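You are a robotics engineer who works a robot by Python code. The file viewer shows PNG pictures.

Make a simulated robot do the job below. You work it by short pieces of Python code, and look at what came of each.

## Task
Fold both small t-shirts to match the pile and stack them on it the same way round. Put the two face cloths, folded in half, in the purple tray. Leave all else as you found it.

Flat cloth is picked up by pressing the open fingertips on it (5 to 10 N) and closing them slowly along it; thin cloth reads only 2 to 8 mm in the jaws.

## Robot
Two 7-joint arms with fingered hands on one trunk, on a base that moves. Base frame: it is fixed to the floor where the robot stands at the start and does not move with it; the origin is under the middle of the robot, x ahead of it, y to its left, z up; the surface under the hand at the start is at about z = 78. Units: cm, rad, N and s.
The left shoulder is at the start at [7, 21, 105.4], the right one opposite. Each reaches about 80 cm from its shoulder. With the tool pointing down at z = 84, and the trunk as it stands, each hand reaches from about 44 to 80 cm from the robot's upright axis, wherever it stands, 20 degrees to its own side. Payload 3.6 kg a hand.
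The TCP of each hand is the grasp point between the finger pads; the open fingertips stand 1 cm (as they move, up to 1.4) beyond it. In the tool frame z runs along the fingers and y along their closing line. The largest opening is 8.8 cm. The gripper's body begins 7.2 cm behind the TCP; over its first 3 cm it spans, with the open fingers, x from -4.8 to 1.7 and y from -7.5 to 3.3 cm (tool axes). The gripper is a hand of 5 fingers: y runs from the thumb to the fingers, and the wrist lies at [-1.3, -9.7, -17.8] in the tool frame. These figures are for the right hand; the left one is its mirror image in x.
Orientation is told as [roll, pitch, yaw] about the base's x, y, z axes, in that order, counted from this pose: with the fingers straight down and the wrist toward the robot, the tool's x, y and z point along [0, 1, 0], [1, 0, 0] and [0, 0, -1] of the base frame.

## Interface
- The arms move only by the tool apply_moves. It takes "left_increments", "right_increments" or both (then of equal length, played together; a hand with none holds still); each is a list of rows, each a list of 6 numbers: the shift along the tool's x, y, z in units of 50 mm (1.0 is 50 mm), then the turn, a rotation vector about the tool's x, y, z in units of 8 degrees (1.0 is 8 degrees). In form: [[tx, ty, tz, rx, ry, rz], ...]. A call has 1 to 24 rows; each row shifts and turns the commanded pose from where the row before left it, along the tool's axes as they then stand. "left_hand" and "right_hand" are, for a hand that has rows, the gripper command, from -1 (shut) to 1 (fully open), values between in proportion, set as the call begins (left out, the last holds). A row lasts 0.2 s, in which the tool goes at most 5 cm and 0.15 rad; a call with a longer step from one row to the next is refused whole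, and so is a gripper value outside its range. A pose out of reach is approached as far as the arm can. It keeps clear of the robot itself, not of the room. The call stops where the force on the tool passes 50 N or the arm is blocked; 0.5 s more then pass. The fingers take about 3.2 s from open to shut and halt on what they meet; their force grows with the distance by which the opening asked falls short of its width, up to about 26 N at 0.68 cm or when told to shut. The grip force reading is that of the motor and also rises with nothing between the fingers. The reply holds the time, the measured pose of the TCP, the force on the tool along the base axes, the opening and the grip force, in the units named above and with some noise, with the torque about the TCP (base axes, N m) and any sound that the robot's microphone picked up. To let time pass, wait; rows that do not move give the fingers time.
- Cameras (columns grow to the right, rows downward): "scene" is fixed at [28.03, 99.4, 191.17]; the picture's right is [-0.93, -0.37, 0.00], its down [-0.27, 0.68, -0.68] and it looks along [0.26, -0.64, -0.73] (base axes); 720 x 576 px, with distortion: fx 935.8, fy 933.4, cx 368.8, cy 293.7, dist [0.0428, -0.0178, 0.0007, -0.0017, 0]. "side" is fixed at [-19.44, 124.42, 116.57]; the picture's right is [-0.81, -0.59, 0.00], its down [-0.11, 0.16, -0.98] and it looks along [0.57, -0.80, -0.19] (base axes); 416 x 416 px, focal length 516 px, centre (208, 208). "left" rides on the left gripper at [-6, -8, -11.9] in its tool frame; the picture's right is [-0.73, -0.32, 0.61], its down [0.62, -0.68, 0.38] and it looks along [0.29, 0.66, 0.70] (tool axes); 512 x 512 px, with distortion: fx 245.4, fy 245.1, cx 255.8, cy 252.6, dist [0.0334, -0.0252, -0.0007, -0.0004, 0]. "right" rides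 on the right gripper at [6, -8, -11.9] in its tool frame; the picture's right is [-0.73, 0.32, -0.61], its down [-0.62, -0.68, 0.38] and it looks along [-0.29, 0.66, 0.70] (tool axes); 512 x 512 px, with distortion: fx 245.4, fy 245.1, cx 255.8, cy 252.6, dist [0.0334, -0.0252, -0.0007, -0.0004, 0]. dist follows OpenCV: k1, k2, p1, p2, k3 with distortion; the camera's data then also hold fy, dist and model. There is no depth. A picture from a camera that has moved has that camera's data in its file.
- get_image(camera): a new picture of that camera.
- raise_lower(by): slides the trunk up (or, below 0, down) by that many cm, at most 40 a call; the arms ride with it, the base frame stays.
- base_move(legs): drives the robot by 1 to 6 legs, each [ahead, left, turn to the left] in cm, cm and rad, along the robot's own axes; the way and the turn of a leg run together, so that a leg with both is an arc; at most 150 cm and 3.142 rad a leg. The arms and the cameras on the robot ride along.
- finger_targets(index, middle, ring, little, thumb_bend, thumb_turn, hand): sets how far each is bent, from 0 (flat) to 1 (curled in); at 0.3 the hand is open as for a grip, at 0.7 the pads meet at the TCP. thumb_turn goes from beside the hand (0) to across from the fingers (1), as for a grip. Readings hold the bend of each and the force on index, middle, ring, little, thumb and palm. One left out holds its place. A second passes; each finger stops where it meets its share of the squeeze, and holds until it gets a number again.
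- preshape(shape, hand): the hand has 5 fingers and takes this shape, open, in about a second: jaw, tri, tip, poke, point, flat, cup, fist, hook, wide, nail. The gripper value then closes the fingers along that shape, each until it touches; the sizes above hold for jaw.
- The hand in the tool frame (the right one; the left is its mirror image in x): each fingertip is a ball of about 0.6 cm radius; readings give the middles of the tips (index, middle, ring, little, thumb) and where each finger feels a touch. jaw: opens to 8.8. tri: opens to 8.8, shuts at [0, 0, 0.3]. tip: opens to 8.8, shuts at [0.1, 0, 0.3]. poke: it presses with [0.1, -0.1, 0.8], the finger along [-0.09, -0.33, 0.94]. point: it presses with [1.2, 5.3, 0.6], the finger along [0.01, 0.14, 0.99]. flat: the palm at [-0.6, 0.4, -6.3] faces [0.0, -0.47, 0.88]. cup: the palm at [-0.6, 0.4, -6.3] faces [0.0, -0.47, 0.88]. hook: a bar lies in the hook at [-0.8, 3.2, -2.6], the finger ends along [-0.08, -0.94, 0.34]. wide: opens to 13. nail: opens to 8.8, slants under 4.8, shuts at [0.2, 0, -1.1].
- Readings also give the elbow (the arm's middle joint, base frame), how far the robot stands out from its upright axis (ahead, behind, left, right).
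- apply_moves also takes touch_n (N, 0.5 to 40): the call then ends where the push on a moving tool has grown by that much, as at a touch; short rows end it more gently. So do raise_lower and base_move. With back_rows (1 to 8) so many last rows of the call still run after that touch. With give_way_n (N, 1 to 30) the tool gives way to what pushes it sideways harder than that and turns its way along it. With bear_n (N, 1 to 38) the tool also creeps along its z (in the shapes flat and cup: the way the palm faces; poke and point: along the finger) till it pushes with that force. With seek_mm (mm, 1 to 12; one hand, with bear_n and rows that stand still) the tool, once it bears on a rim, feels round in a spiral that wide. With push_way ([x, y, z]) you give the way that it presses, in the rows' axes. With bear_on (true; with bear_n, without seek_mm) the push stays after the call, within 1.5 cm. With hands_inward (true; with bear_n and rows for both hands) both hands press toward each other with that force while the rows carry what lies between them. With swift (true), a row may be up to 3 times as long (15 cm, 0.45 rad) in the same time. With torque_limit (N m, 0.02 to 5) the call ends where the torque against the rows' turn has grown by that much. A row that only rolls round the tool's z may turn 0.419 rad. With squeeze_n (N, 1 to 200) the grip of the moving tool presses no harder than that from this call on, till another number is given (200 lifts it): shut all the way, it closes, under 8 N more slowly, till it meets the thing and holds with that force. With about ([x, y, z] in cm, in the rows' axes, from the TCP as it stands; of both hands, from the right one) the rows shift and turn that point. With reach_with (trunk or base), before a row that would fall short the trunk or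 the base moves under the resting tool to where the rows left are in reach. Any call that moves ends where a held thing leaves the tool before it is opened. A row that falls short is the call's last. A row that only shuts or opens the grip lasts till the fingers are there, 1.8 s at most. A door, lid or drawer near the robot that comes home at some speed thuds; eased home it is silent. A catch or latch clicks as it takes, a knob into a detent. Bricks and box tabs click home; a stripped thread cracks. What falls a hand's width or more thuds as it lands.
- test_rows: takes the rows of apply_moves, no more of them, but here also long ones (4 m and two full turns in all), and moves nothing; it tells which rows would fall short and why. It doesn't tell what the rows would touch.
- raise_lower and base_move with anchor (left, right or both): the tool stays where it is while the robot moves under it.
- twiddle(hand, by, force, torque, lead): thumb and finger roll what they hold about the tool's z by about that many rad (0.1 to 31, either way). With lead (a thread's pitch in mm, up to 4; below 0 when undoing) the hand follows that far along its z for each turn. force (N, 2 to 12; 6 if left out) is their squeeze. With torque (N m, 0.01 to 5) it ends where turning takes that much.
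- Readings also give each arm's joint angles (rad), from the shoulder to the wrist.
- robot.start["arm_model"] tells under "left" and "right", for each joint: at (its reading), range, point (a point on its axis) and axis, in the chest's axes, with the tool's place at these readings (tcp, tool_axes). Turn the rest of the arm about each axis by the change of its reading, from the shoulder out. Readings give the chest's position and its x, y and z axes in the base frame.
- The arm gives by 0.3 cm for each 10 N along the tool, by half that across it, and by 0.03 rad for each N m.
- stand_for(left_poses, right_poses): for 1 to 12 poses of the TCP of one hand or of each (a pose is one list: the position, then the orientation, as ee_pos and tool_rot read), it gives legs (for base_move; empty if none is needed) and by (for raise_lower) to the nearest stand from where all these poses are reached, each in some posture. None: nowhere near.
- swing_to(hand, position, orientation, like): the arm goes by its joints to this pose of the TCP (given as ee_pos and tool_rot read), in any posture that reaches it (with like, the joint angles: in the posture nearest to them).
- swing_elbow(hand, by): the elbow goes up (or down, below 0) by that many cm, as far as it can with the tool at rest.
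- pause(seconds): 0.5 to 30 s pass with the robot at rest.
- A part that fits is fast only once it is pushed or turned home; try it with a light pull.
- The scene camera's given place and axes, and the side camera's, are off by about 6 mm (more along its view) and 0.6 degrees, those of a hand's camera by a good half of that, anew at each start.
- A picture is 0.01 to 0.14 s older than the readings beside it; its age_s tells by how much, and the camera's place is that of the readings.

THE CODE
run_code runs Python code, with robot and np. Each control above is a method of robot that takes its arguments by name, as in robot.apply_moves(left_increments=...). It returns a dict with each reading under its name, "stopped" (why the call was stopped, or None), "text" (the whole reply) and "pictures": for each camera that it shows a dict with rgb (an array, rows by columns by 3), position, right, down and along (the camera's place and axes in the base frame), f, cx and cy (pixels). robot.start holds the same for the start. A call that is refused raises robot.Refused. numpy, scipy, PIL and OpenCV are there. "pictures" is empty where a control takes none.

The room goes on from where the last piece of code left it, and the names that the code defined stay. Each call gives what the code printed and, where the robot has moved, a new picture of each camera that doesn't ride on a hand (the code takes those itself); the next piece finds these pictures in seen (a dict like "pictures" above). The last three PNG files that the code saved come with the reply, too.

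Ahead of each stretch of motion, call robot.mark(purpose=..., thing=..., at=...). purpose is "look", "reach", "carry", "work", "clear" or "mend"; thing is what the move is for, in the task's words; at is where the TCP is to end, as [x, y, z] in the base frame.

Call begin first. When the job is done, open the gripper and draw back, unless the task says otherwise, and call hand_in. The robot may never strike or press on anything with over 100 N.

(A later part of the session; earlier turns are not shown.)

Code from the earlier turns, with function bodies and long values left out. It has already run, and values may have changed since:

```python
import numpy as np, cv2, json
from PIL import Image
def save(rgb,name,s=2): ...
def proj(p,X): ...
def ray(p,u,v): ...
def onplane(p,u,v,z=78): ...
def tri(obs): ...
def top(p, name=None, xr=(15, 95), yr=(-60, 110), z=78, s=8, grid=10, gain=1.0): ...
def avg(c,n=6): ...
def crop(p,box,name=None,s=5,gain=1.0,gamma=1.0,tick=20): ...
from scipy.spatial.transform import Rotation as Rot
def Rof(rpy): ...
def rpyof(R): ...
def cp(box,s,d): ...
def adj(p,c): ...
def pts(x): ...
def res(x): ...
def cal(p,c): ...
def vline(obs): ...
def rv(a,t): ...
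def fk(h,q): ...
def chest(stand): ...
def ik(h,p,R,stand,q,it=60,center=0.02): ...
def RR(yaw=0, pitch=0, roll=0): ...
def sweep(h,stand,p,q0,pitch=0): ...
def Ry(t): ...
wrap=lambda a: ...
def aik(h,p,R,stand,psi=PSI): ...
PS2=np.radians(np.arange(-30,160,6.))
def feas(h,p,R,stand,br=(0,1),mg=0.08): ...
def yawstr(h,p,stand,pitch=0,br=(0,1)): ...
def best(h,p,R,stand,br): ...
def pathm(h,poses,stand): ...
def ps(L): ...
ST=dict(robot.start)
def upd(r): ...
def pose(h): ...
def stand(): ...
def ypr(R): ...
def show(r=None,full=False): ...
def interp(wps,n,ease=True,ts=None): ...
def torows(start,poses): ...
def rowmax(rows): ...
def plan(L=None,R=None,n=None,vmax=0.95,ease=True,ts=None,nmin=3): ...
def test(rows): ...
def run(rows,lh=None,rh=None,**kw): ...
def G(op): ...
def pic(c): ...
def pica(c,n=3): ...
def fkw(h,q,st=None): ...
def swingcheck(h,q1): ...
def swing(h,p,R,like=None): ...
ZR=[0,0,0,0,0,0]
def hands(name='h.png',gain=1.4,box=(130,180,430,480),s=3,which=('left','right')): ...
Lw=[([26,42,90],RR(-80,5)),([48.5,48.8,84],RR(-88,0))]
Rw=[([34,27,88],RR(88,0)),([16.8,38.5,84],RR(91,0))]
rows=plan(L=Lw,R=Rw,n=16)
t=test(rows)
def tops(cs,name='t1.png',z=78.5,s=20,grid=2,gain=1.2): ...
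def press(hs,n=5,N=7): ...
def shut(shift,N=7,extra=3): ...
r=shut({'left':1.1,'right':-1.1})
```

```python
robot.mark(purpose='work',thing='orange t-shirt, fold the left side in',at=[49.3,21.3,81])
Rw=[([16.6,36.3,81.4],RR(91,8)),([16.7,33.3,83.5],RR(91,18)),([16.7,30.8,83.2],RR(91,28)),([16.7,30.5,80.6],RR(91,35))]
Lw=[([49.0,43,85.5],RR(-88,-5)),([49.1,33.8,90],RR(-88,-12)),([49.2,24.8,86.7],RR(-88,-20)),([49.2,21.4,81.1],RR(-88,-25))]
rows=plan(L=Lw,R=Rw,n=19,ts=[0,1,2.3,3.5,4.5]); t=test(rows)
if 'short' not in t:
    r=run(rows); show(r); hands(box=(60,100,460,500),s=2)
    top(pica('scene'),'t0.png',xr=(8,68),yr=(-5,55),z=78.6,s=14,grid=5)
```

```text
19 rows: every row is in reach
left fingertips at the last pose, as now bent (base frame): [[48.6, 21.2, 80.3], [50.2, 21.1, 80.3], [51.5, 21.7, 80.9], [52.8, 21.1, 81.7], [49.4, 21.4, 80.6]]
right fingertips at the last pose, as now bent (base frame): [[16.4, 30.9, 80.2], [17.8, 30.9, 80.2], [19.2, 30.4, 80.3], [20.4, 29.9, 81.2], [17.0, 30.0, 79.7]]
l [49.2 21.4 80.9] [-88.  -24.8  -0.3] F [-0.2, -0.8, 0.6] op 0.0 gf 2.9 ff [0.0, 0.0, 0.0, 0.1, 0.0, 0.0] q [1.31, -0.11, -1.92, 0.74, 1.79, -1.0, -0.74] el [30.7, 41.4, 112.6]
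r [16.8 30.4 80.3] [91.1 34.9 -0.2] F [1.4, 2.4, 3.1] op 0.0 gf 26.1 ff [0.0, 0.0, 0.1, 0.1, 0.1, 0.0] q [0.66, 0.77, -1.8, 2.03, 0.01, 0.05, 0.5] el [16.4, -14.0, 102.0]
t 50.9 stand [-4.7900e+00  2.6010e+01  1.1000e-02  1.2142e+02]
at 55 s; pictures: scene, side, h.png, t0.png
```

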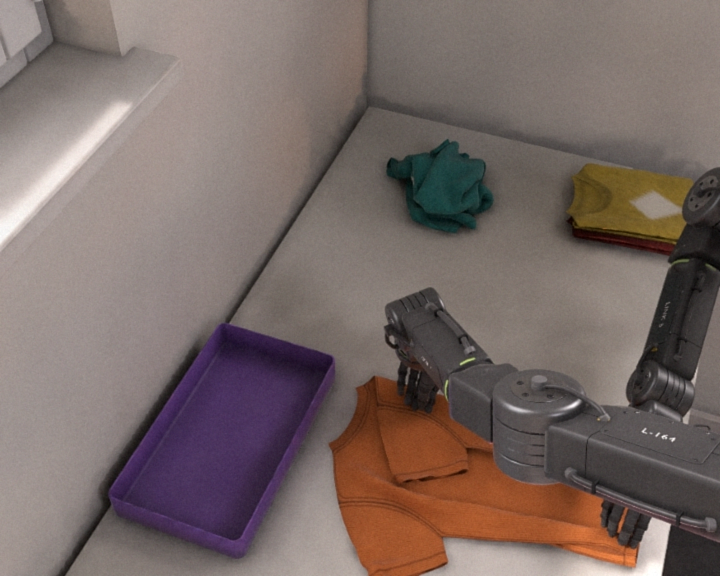

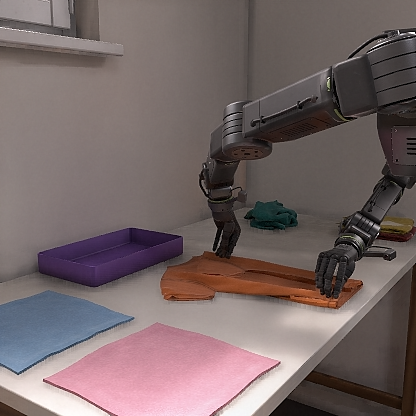

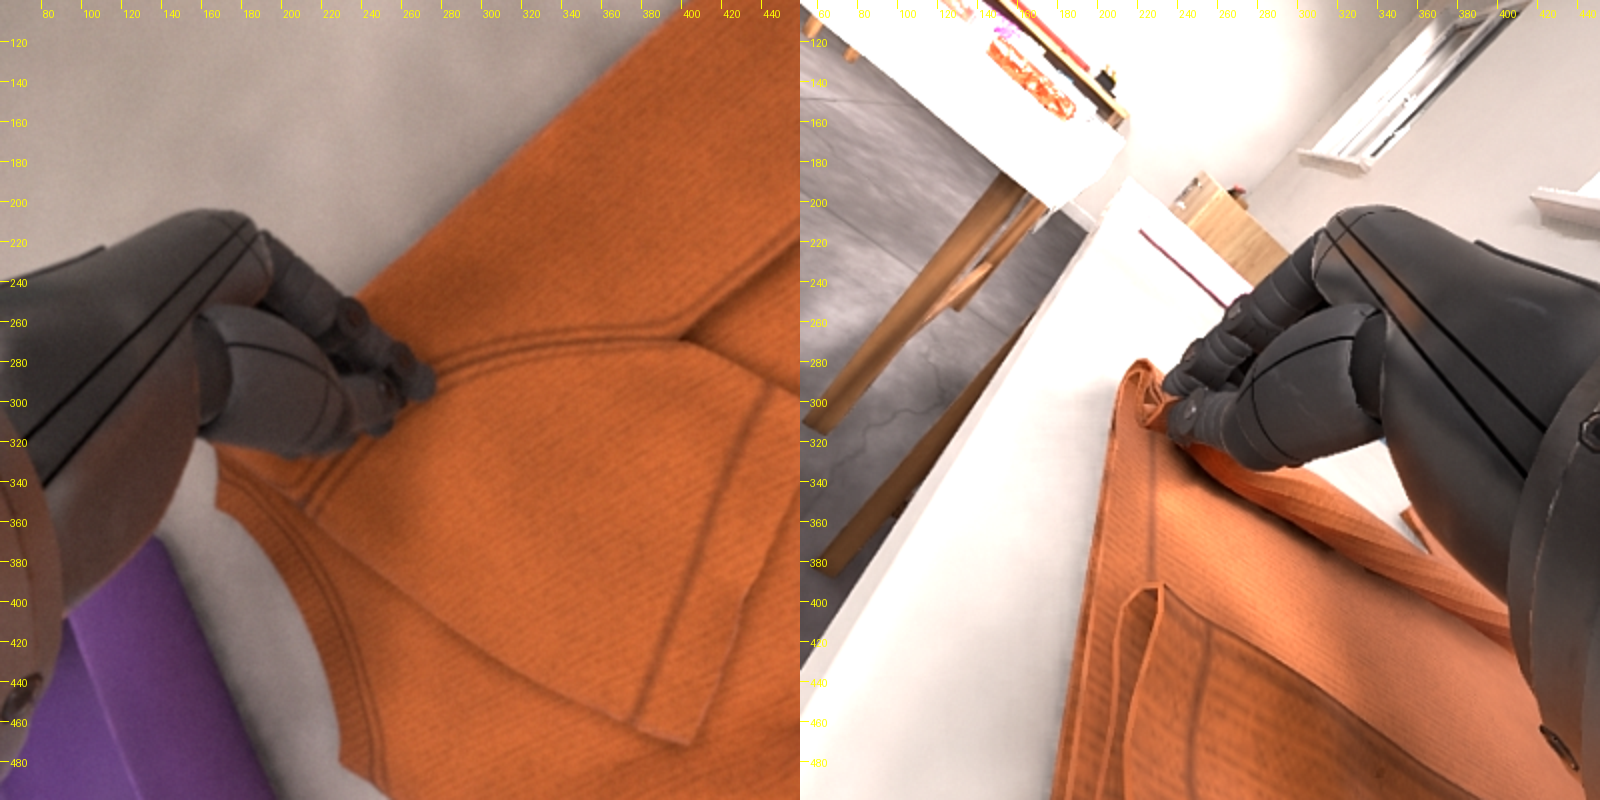

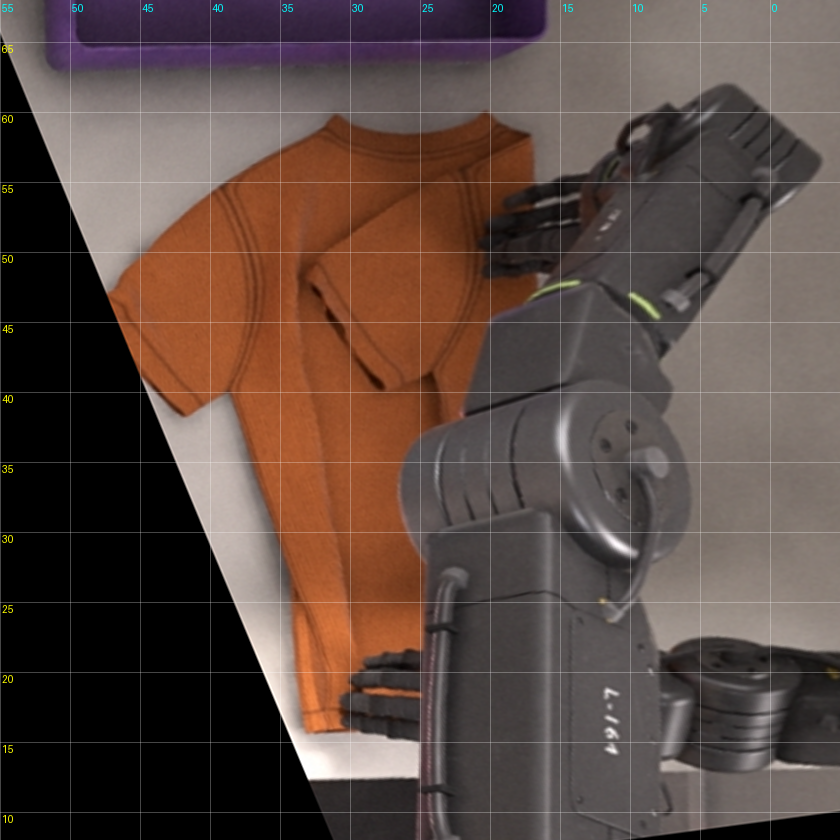

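```python
robot.mark(purpose='mend',thing='orange t-shirt, left sleeve',at=[46,44.5,83])
rows=plan(L=[([48.5,26,84],RR(-88,-18)),([46,44.5,83.5],RR(-92,0))],n=11)
r=run(rows,lh=G(4.0)); show(r)
tops([('left',(32,62),(26,56)),('side',(32,62),(26,56))],s=25,z=78.6)
hands(which=('left',),box=(60,100,460,500),s=2)
```

```text
l [46.1 44.5 83.5] [-92.2  -0.4   0. ] F [-0.2, -0.5, 0.1] op 4.01 gf 0.0 ff [0.0, 0.0, 0.0, 0.1, 0.0, 0.0] q [1.19, 0.78, -1.61, 1.35, 2.03, -0.95, -1.34] el [23.6, 67.0, 112.4]
r [16.8 30.6 80.3] [91.1 34.8 -0.2] F [1.2, 2.3, 3.3] op 0.0 gf 25.6 ff [0.0, 0.0, 0.0, 0.0, 0.1, 0.0] q [0.66, 0.77, -1.8, 2.03, 0.01, 0.05, 0.5] el [16.5, -14.0, 102.0]
t 58.9 stand [-4.8200e+00  2.6160e+01  1.1000e-02  1.2138e+02]
at 59 s; pictures: scene, side, t1.png, h.png
```

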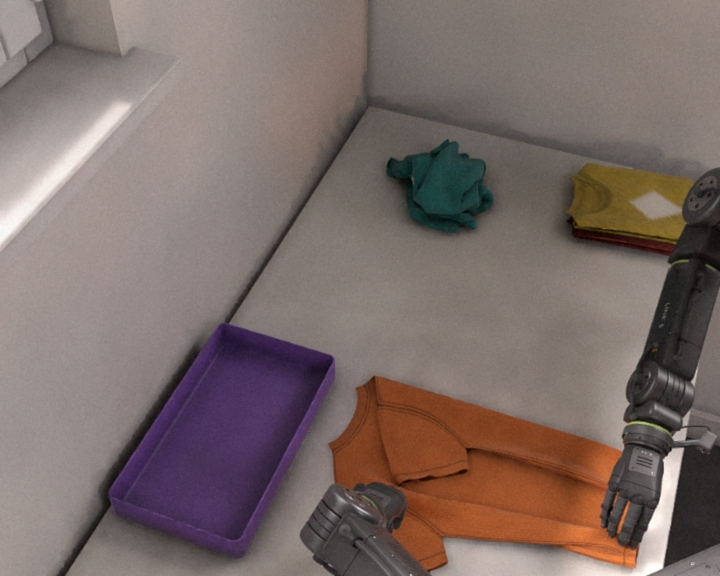

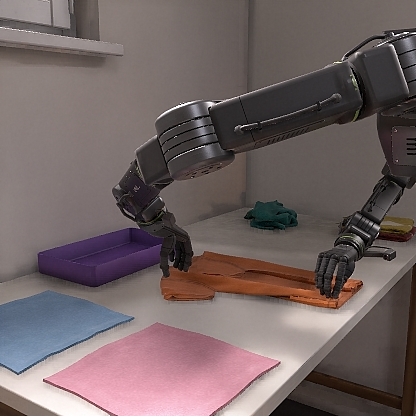

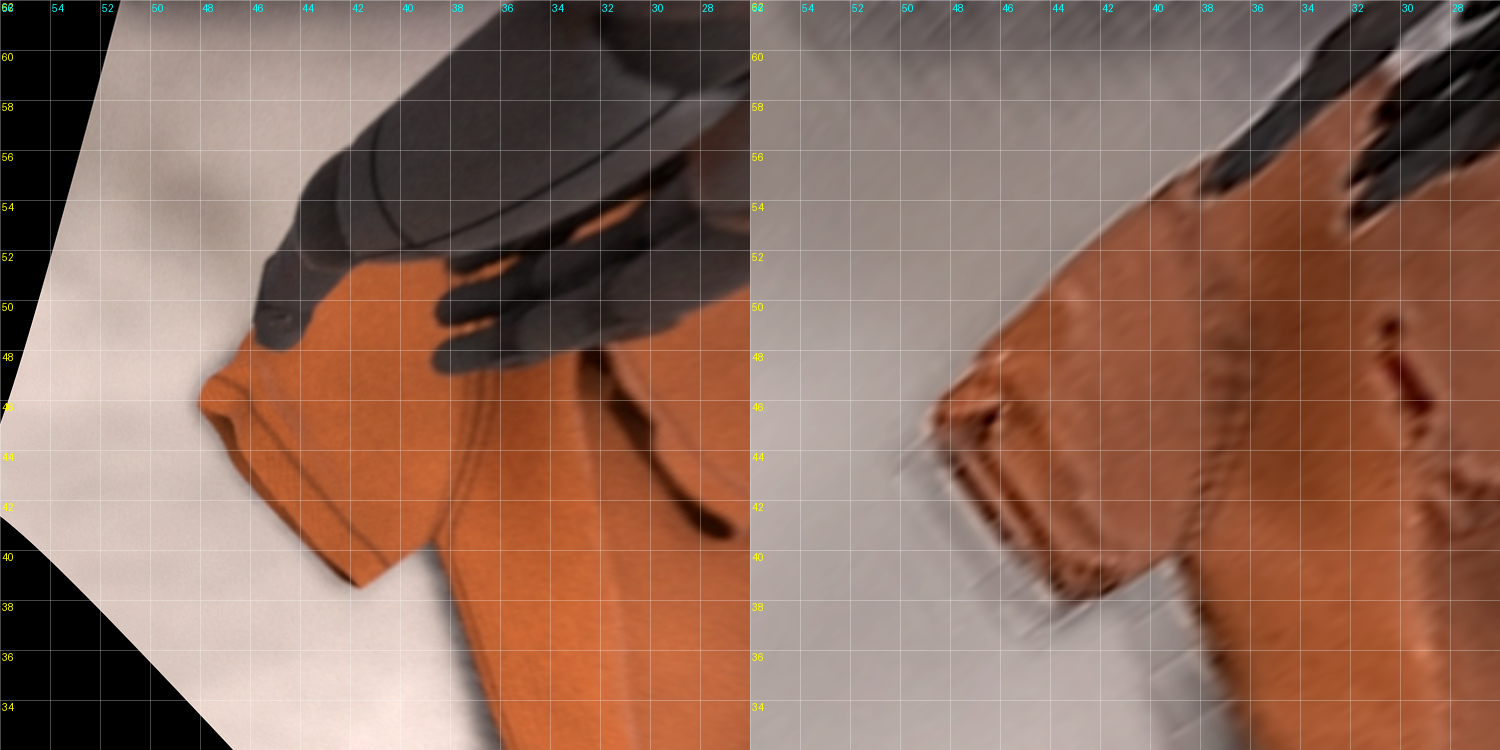

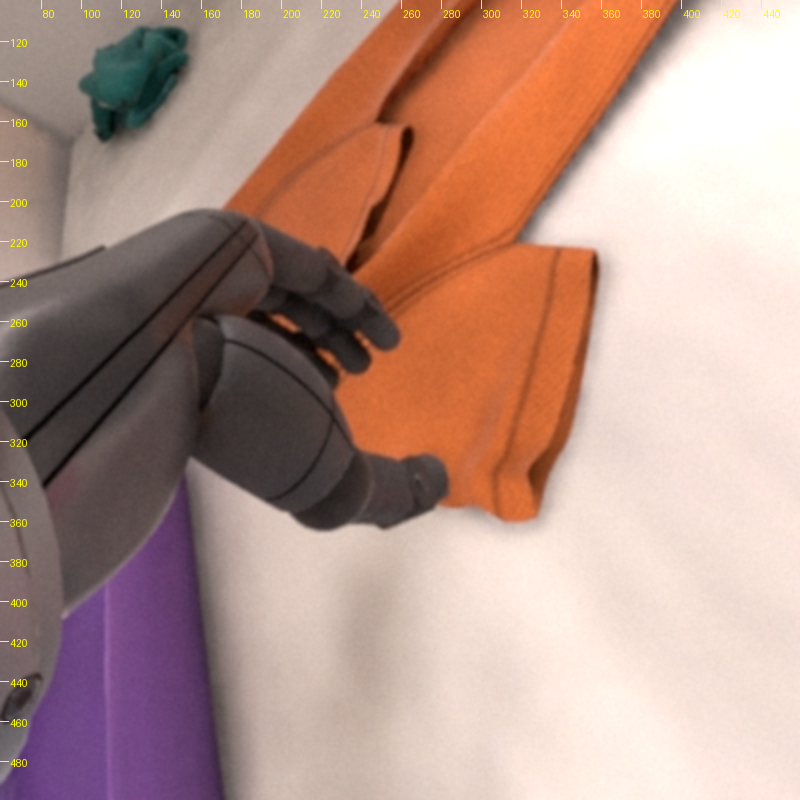

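```python
r=run(plan(L=[([45.8,44.3,79.4],RR(-92))],n=5))
r=press(['left']); show(r)
r=shut({'left':1.2}); show(r)
robot.mark(purpose='work',thing='orange t-shirt, fold the left side in',at=[49.6,23,81])
Lw=[([46.8,42.5,84.5],RR(-93,-4)),([49.0,35,89.3],RR(-96,-11))]
Rw=[([16.8,31,82.2],RR(91,30)),([16.8,32,83.6],RR(91,24))]
rows=plan(L=Lw,R=Rw,n=10,ts=[0,1,2.3]); t=test(rows)
if 'short' not in t and ST['left_grip_force']>20:
    r=run(rows); show(r); hands(box=(60,100,460,500),s=2)
```

```text
l [45.8 44.2 79.1] [-92.2   0.1   0.2] F [-1.0, 1.0, 8.8] op 3.88 gf 0.1 ff [0.0, 0.0, 0.0, 0.0, 0.0, 0.0] q [1.09, 0.72, -1.58, 1.23, 2.04, -0.92, -1.43] el [23.6, 65.5, 109.8]
r [16.8 30.5 80.3] [91.1 34.9 -0.2] F [1.5, 2.5, 3.4] op 0.0 gf 26.1 ff [0.0, 0.0, 0.0, 0.0, 0.0, 0.0] q [0.66, 0.77, -1.8, 2.03, 0.01, 0.05, 0.5] el [16.5, -13.9, 102.0]
t 61.6 stand [-4.9500e+00  2.6130e+01  1.1000e-02  1.2139e+02]
l [45.8 43.1 79.1] [-92.2  -0.    0.2] F [-1.0, 2.2, 6.4] op 0.0 gf 25.9 ff [0.0, 0.0, 0.0, 0.1, 0.1, 0.0] q [1.09, 0.7, -1.59, 1.25, 2.02, -0.9, -1.4] el [23.9, 65.1, 109.7]
r [16.8 30.6 80.3] [91.1 34.9 -0.2] F [1.6, 2.2, 3.1] op 0.0 gf 26.0 ff [0.0, 0.1, 0.0, 0.0, 0.0, 0.1] q [0.66, 0.77, -1.8, 2.03, 0.01, 0.05, 0.5] el [16.5, -14.0, 102.0]
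t 64.3 stand [-4.9200e+00  2.6160e+01  1.1000e-02  1.2138e+02]
10 rows: every row is in reach
left fingertips at the last pose, as now bent (base frame): [[48.5, 34.9, 88.7], [49.9, 35.0, 88.8], [51.3, 35.0, 89.1], [52.5, 34.5, 90.2], [49.1, 36.0, 89.0]]
right fingertips at the last pose, as now bent (base frame): [[16.3, 32.2, 83.3], [17.7, 32.3, 83.3], [19.1, 31.8, 83.5], [20.3, 31.5, 84.5], [17.0, 31.4, 83.0]]
l [49.  35.  89.1] [-95.9 -10.9  -0.2] F [-0.8, -0.3, -0.1] op 0.0 gf 26.3 ff [0.1, 0.1, 0.0, 0.1, 0.0, 0.0] q [1.37, 0.5, -1.67, 1.31, 1.84, -1.06, -1.0] el [29.3, 59.7, 115.5]
r [16.8 32.  83.6] [90.9 24.3  0. ] F [1.5, 2.4, 1.4] op 0.0 gf 26.0 ff [0.0, 0.0, 0.0, 0.0, 0.0, 0.0] q [0.9, 0.68, -1.93, 2.22, 0.14, -0.32, 0.57] el [21.6, -11.8, 104.6]
t 66.8 stand [-4.770e+00  2.612e+01  1.100e-02  1.213e+02]
at 67 s; pictures: scene, side, h.png
```

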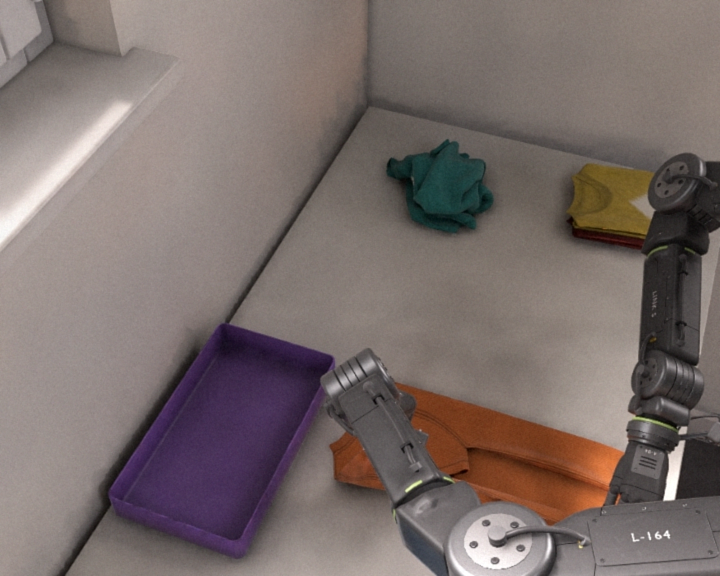

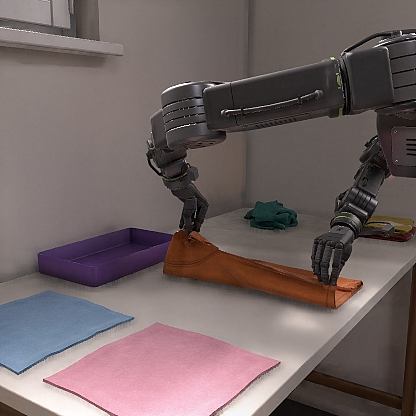

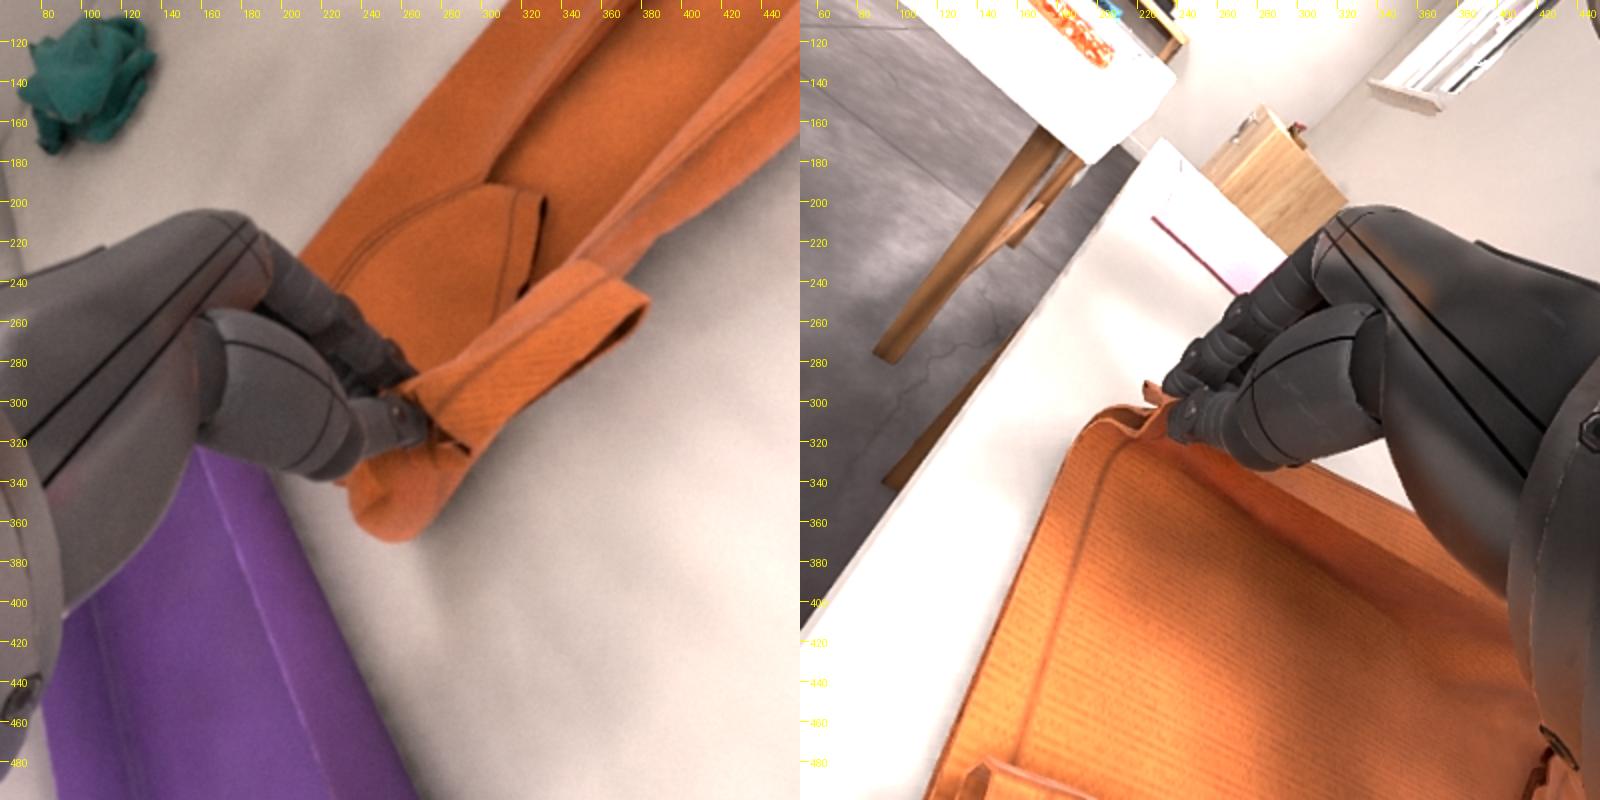

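```python
Lw=[([49.4,26.3,86.5],RR(-98,-20)),([49.5,23.2,81.2],RR(-99,-25))]
Rw=[([16.8,30.6,83],RR(91,29)),([16.8,30.3,80.6],RR(91,35))]
rows=plan(L=Lw,R=Rw,n=10,ts=[0,1.3,2.3]); t=test(rows)
if 'short' not in t:
    r=run(rows); show(r); hands(box=(60,100,460,500),s=2)
    tops([('scene',(8,68),(5,45)),('side',(8,68),(5,45))],s=15,z=78.6,grid=5)
```

```text
10 rows: every row is in reach
left fingertips at the last pose, as now bent (base frame): [[49.0, 23.2, 80.7], [50.4, 23.1, 80.9], [51.8, 23.0, 81.3], [52.9, 22.2, 82.2], [49.7, 24.1, 81.3]]
right fingertips at the last pose, as now bent (base frame): [[16.3, 30.6, 80.4], [17.7, 30.7, 80.5], [19.1, 30.1, 80.5], [20.3, 29.7, 81.4], [17.0, 29.8, 80.0]]
l [49.5 23.2 81.2] [-98.8 -24.8   0.2] F [-0.8, -0.4, 0.7] op 0.0 gf 26.4 ff [0.0, 0.0, 0.0, 0.0, 0.0, 0.0] q [1.27, -0.05, -1.79, 0.78, 1.67, -1.08, -0.94] el [30.7, 43.2, 111.8]
r [16.8 30.2 80.6] [91.  34.8 -0.1] F [1.8, 2.0, 2.6] op 0.0 gf 26.0 ff [0.0, 0.1, 0.1, 0.0, 0.0, 0.1] q [0.67, 0.78, -1.8, 2.04, 0.02, 0.04, 0.5] el [16.5, -14.2, 102.3]
t 69.9 stand [-4.790e+00  2.603e+01  1.100e-02  1.214e+02]
at 70 s; pictures: scene, side, h.png, t1.png
```

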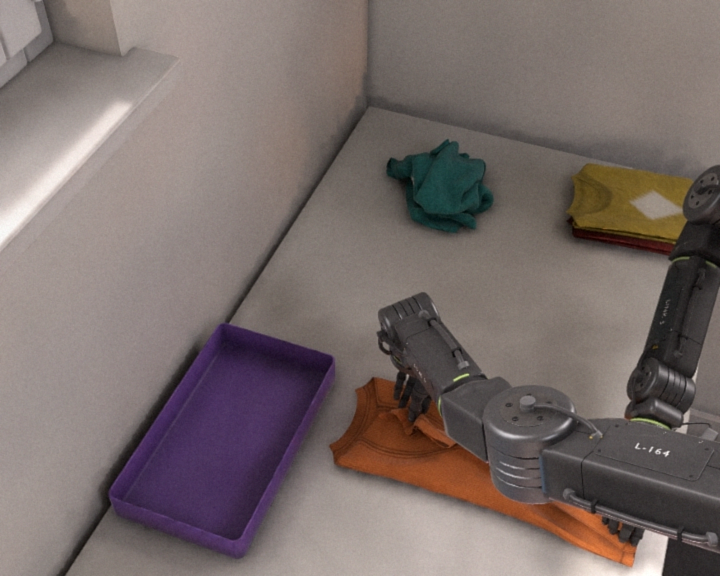

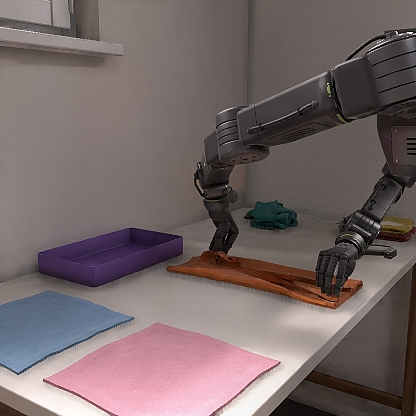

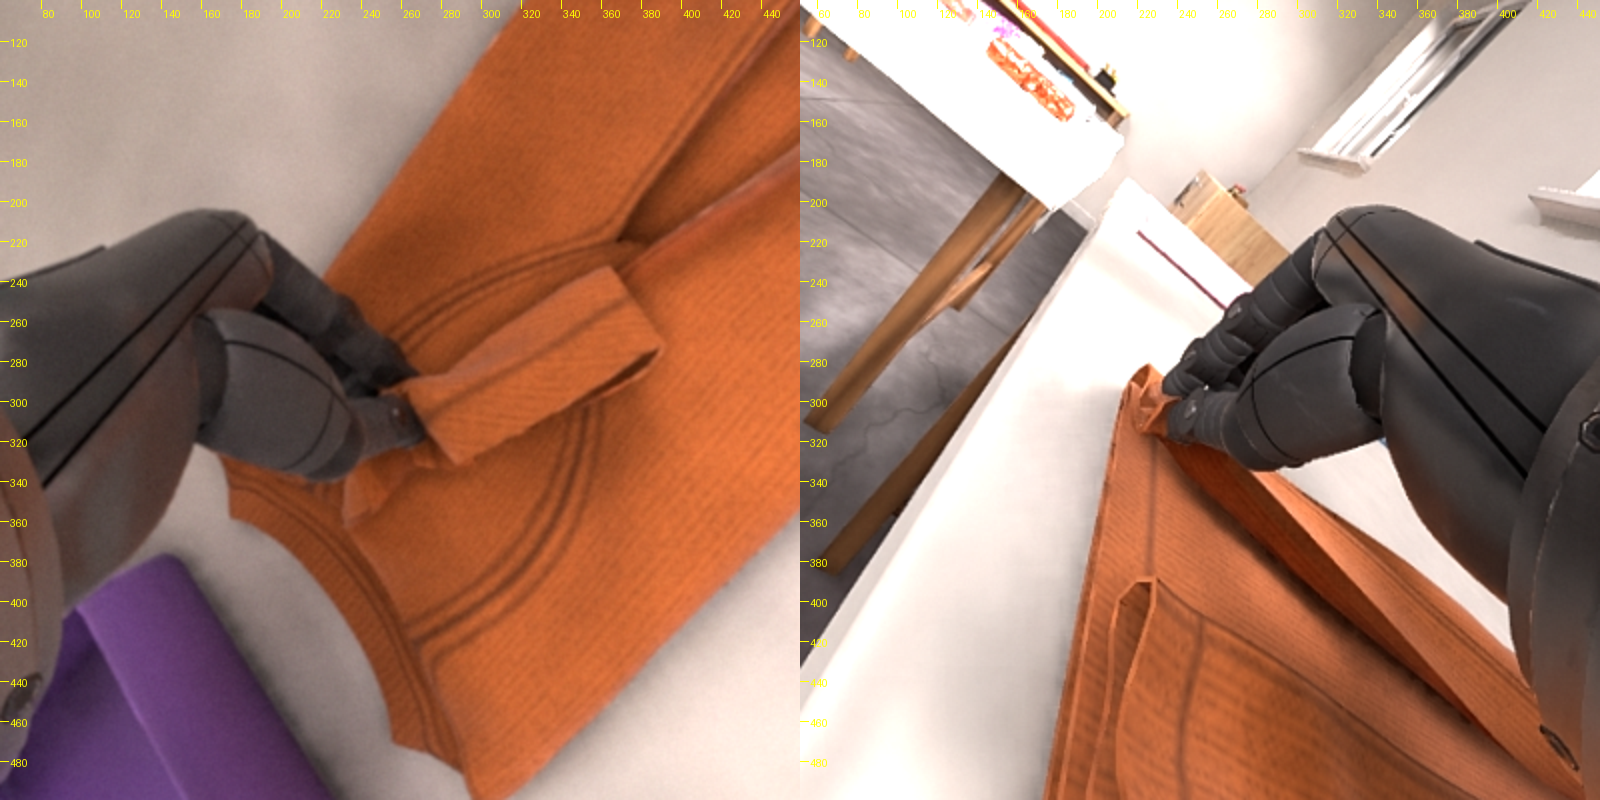

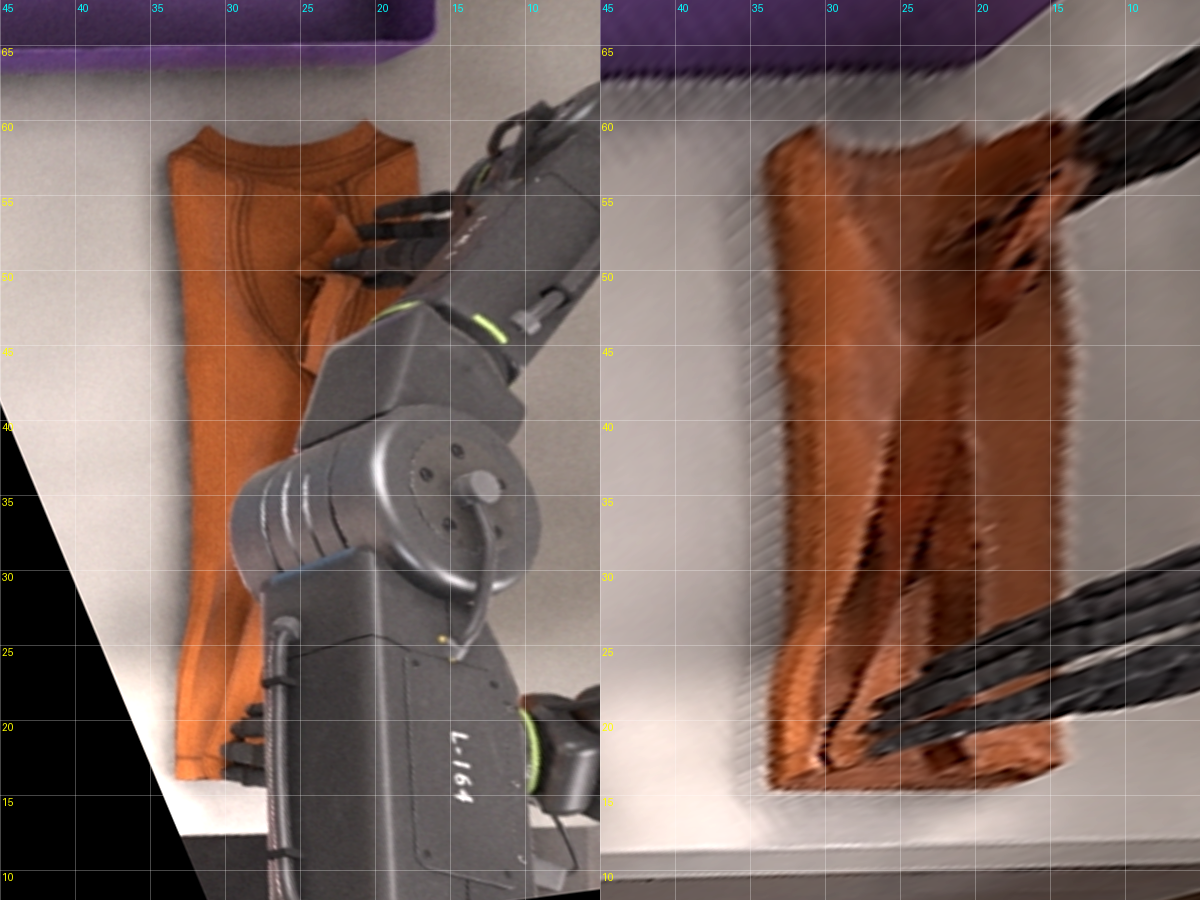

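```python
robot.mark(purpose='work',thing='orange t-shirt, let go and smooth the flap',at=[46,17,84])
Lw=[([49.5,23.2,81.4],RR(-99,-25)),([48.6,24.3,85],RR(-97,-18)),([47.6,29.3,83.5],RR(-95,-10)),([47.5,29,81.0],RR(-95,-10)),([47.2,20,80.9],RR(-95,-10)),([46.5,17,84],RR(-93,-8))]
Rw=[([16.8,30.1,80.8],RR(91,35)),([17.2,29.8,84],RR(91,24)),([18,32.6,82.8],RR(91,10)),([18.2,32.6,80.3],RR(91,10)),([18.4,26,80.2],RR(91,10)),([18.5,23.5,83.5],RR(90,10))]
rows=plan(L=Lw,R=Rw,n=24,ts=[0,0.8,1.9,3,3.7,5.6,6.5],ease=False); t=test(rows)
if 'short' not in t:
    r=run(rows,lh=G(2.8),rh=G(2.8)); show(r); hands(box=(60,100,460,500),s=2)
    tops([('scene',(8,68),(5,45)),('side',(8,68),(5,45))],s=15,z=78.6,grid=5)
```

```text
24 rows: every row is in reach
left fingertips at the last pose, as now bent (base frame): [[46.0, 16.8, 83.5], [47.4, 16.9, 83.6], [48.8, 17.0, 84.0], [50.0, 16.7, 85.0], [46.7, 17.9, 83.8]]
right fingertips at the last pose, as now bent (base frame): [[18.0, 23.8, 83.1], [19.4, 23.9, 83.2], [20.8, 23.3, 83.5], [22.0, 23.3, 84.5], [18.7, 23.0, 83.1]]
l [46.5 17.  84. ] [-93.2  -8.5   0. ] F [0.0, -0.4, -0.1] op 2.92 gf 0.1 ff [0.1, 0.1, 0.0, 0.0, 0.1, 0.1] q [1.2, 0.06, -1.58, 1.04, 1.6, -0.97, -0.76] el [30.4, 46.4, 110.1]
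r [18.4 23.5 83.5] [90.1 10.3  0.1] F [0.8, 1.3, -0.2] op 2.82 gf 0.1 ff [0.1, 0.1, 0.0, 0.1, 0.0, 0.0] q [1.24, 0.8, -2.2, 2.34, 0.32, -0.41, 0.55] el [23.5, -15.1, 112.3]
t 75.3 stand [-4.7700e+00  2.6020e+01  1.1000e-02  1.2133e+02]
at 75 s; pictures: scene, side, h.png, t1.png
```

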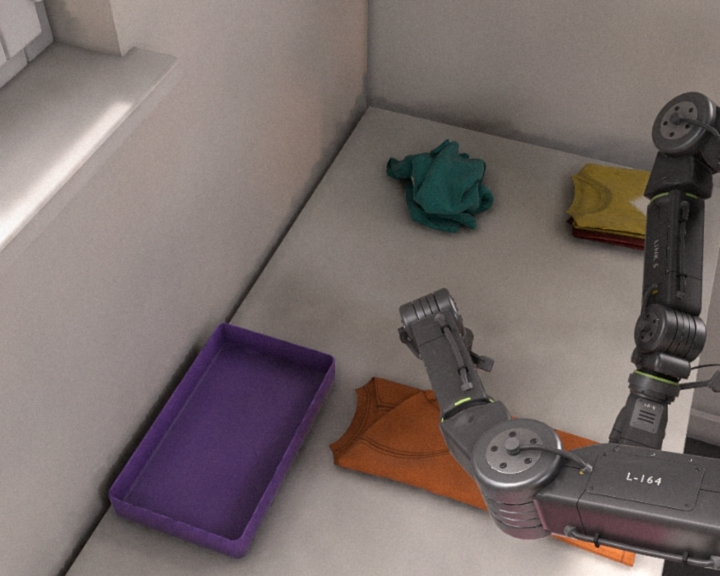

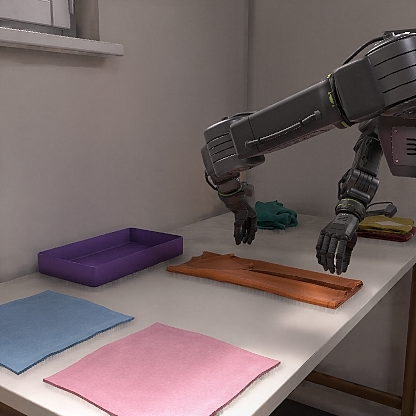

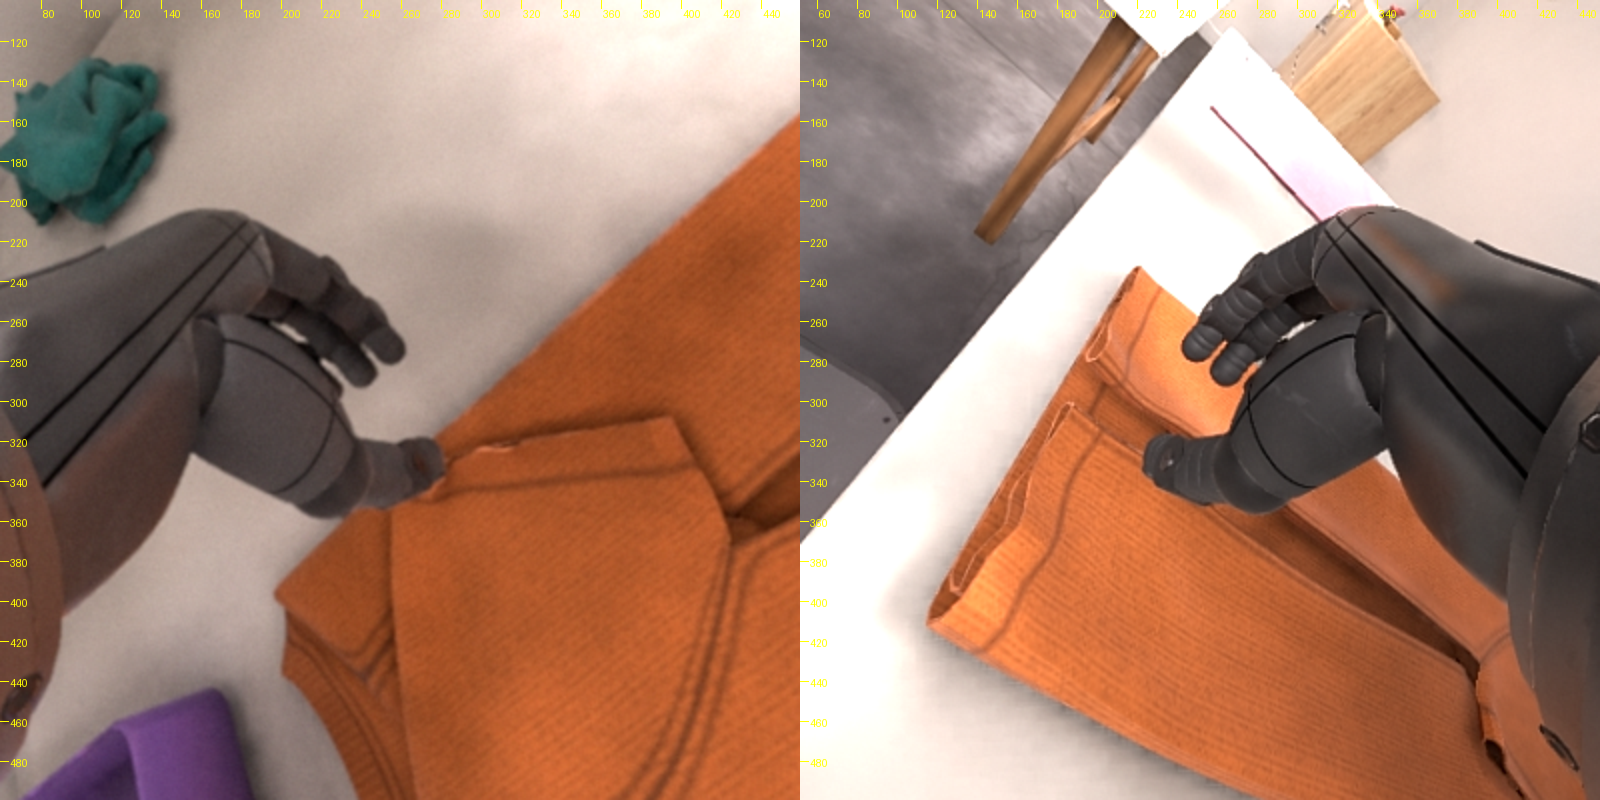

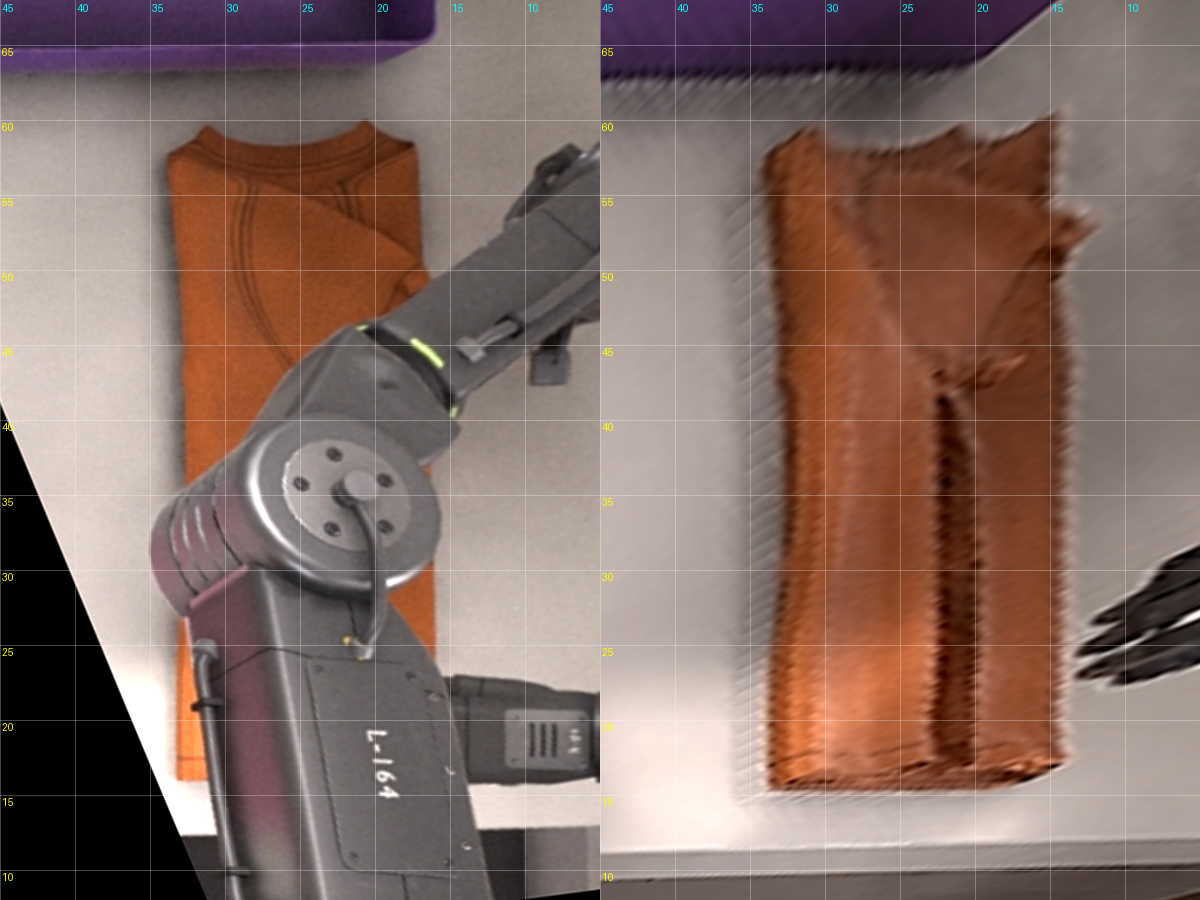

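```python
def RP(yaw,tilt,tdir=0):
    """yaw, then tilt so the fingers point toward base direction tdir (deg)"""
    ax=np.array([np.sin(np.radians(tdir)),-np.cos(np.radians(tdir)),0])
    return Rot.from_rotvec(ax*np.radians(tilt)).as_matrix()@RR(yaw)
print(RP(-25,30)[:,2])
def rep(h,poses,st):
    o=[]
    for p,R in poses:
        r=aik(h,p,R,st,PS2)
        if r is None: o.append('far'); continue
        Q,M,E,W=r; i=np.argmax(M[0]); o.append('%.2f e%s'%(M[0][i],np.round(E[i]).astype(int).tolist()))
    return o
for tl in (15,30):
  HL=[([54.5,30.6,79.3],RP(-25,0)),([36,30.3,90],RP(-25,tl/2)),([21.5,30,81.5],RP(-25,tl))]
  HR=[([54.5,20.0,79.3],RP(25,0)),([36,19.7,90],RP(25,tl/2)),([21.5,19.4,81.5],RP(25,tl))]
  for st in [(-4.8,26,0,121.4),(-10,26,0,121.4),(-12,26,0,117),(-4.8,26,0,127)]:
    print(tl,st,rep('left',HL,st),rep('right',HR,st))
rows=plan(L=[([50,27,87],RR(-60)),([54.5,30.6,84],RR(-25))]+HL,R=[([36,17,88],RR(60)),([54.5,20,84],RR(25))]+HR,n=24,ts=[0,1,2,3,4,5],ease=False)
W={h:[pose(h)]+w for h,w in (('left',[([50,30,87],RR(-60)),([54.5,30.6,84],RR(-25))]+HL),('right',[([36,14,88],RR(60)),([54.5,20,84],RR(25))]+HR))}
def testw(L=None,R=None,n=24):
    rows={h:torows(pose(h),interp([pose(h)]+[(np.array(p,float),Q) for p,Q in w],n,False,list(range(len(w)+1)))) for h,w in (('left',L),('right',R)) if w}
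    t=robot.test_rows(**{h+'_increments':r for h,r in rows.items()})['text']; print('\n'.join(l for l in t.split('\n') if 'fingertips' not in l)); return t
testw(W['left'][1:],W['right'][1:],20);
```

```text
[ 0.5        0.        -0.8660254]
15 (-4.8, 26, 0, 121.4) ['0.76 e[29, 56, 110]', '0.23 e[29, 61, 120]', '0.16 e[-16, 51, 97]'] ['0.77 e[29, -5, 110]', '0.20 e[26, -13, 116]', '0.12 e[-17, 2, 98]']
15 (-10, 26, 0, 121.4) ['0.64 e[24, 52, 108]', '0.39 e[24, 61, 120]', '0.23 e[-19, 44, 95]'] ['0.68 e[24, -1, 108]', '0.37 e[22, -12, 118]', '0.19 e[-20, 9, 96]']
15 (-12, 26, 0, 117) ['0.64 e[23, 51, 106]', '0.40 e[22, 62, 119]', '0.13 e[-19, 41, 90]'] ['0.68 e[23, -1, 106]', '0.37 e[20, -13, 116]', '0.09 e[-20, 12, 91]']
15 (-4.8, 26, 0, 127) ['0.71 e[27, 53, 111]', '0.28 e[29, 60, 122]', '0.36 e[-15, 51, 102]'] ['0.74 e[27, -3, 110]', '0.31 e[28, -10, 122]', '0.32 e[-17, 1, 103]']
30 (-4.8, 26, 0, 121.4) ['0.76 e[29, 56, 110]', '0.15 e[-2, 40, 92]', '0.27 e[-14, 56, 97]'] ['0.77 e[29, -5, 110]', '0.16 e[29, -9, 121]', '0.23 e[-16, -5, 98]']
30 (-10, 26, 0, 121.4) ['0.64 e[24, 52, 108]', '0.30 e[25, 60, 121]', '0.31 e[-20, 49, 96]'] ['0.68 e[24, -1, 108]', '0.32 e[23, -11, 119]', '0.27 e[-22, 4, 97]']
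30 (-12, 26, 0, 117) ['0.64 e[23, 51, 106]', '0.34 e[22, 61, 120]', '0.18 e[-22, 46, 91]'] ['0.68 e[23, -1, 106]', '0.32 e[20, -13, 115]', '0.15 e[-23, 7, 92]']
30 (-4.8, 26, 0, 127) ['0.71 e[27, 53, 111]', '0.33 e[-3, 44, 97]', '0.48 e[-13, 56, 102]'] ['0.74 e[27, -3, 110]', '0.31 e[-4, 8, 97]', '0.45 e[-15, -5, 103]']
every row is in reach
at 75 s; pictures: scene, side
```

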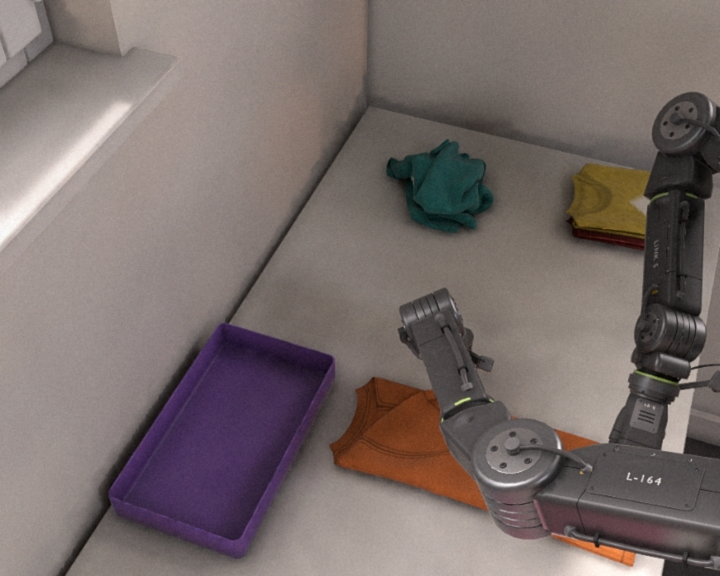

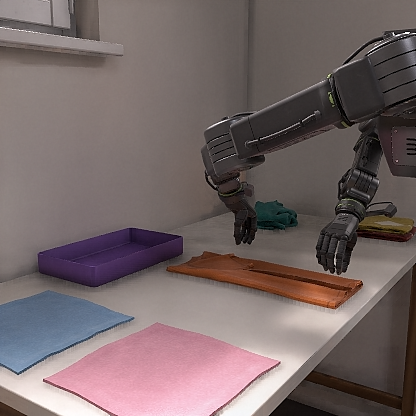

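```python
robot.mark(purpose='reach',thing='orange t-shirt, shoulders',at=[54.5,30.6,83.5])
rows=plan(L=[([51,29,86.5],RR(-58)),([54.5,30.8,83.5],RR(-25))],R=[([36,17,87],RR(58)),([54.5,20,83.5],RR(25))],n=14,ts=[0,1,2]); t=test(rows)
if 'short' not in t:
    r=run(rows,lh=G(4.6),rh=G(4.6)); show(r); hands(box=(60,100,460,500),s=2)
    tops([('left',(40,66),(12,38)),('right',(40,66),(12,38))],s=28,z=79)
```

```text
14 rows: every row is in reach
left fingertips at the last pose, as now bent (base frame): [[56.0, 29.6, 83.1], [56.6, 30.8, 83.1], [57.2, 32.1, 83.4], [57.9, 33.2, 84.4], [52.5, 31.7, 83.2]]
right fingertips at the last pose, as now bent (base frame): [[56.1, 21.2, 83.2], [56.7, 20.0, 83.2], [57.4, 18.7, 83.5], [58.0, 17.6, 84.5], [52.6, 19.0, 83.3]]
l [54.4 31.  83.4] [-24.8  -0.1  -0.4] F [-0.3, 0.1, 0.0] op 4.49 gf 0.2 ff [0.1, 0.1, 0.1, 0.1, 0.1, 0.0] q [1.13, 0.44, -1.54, 1.39, 0.76, -0.81, 0.76] el [27.8, 58.0, 109.0]
r [54.5 20.  83.5] [24.8 -0.1 -0.2] F [-0.3, 0.7, -0.3] op 4.45 gf 0.1 ff [0.0, 0.0, 0.0, 0.0, 0.0, 0.0] q [1.42, 0.45, -2.0, 1.42, 0.85, -0.61, 1.05] el [30.4, -5.5, 115.8]
t 79.1 stand [-4.6900e+00  2.6120e+01  1.1000e-02  1.2141e+02]
at 79 s; pictures: scene, side, h.png, t1.png
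```

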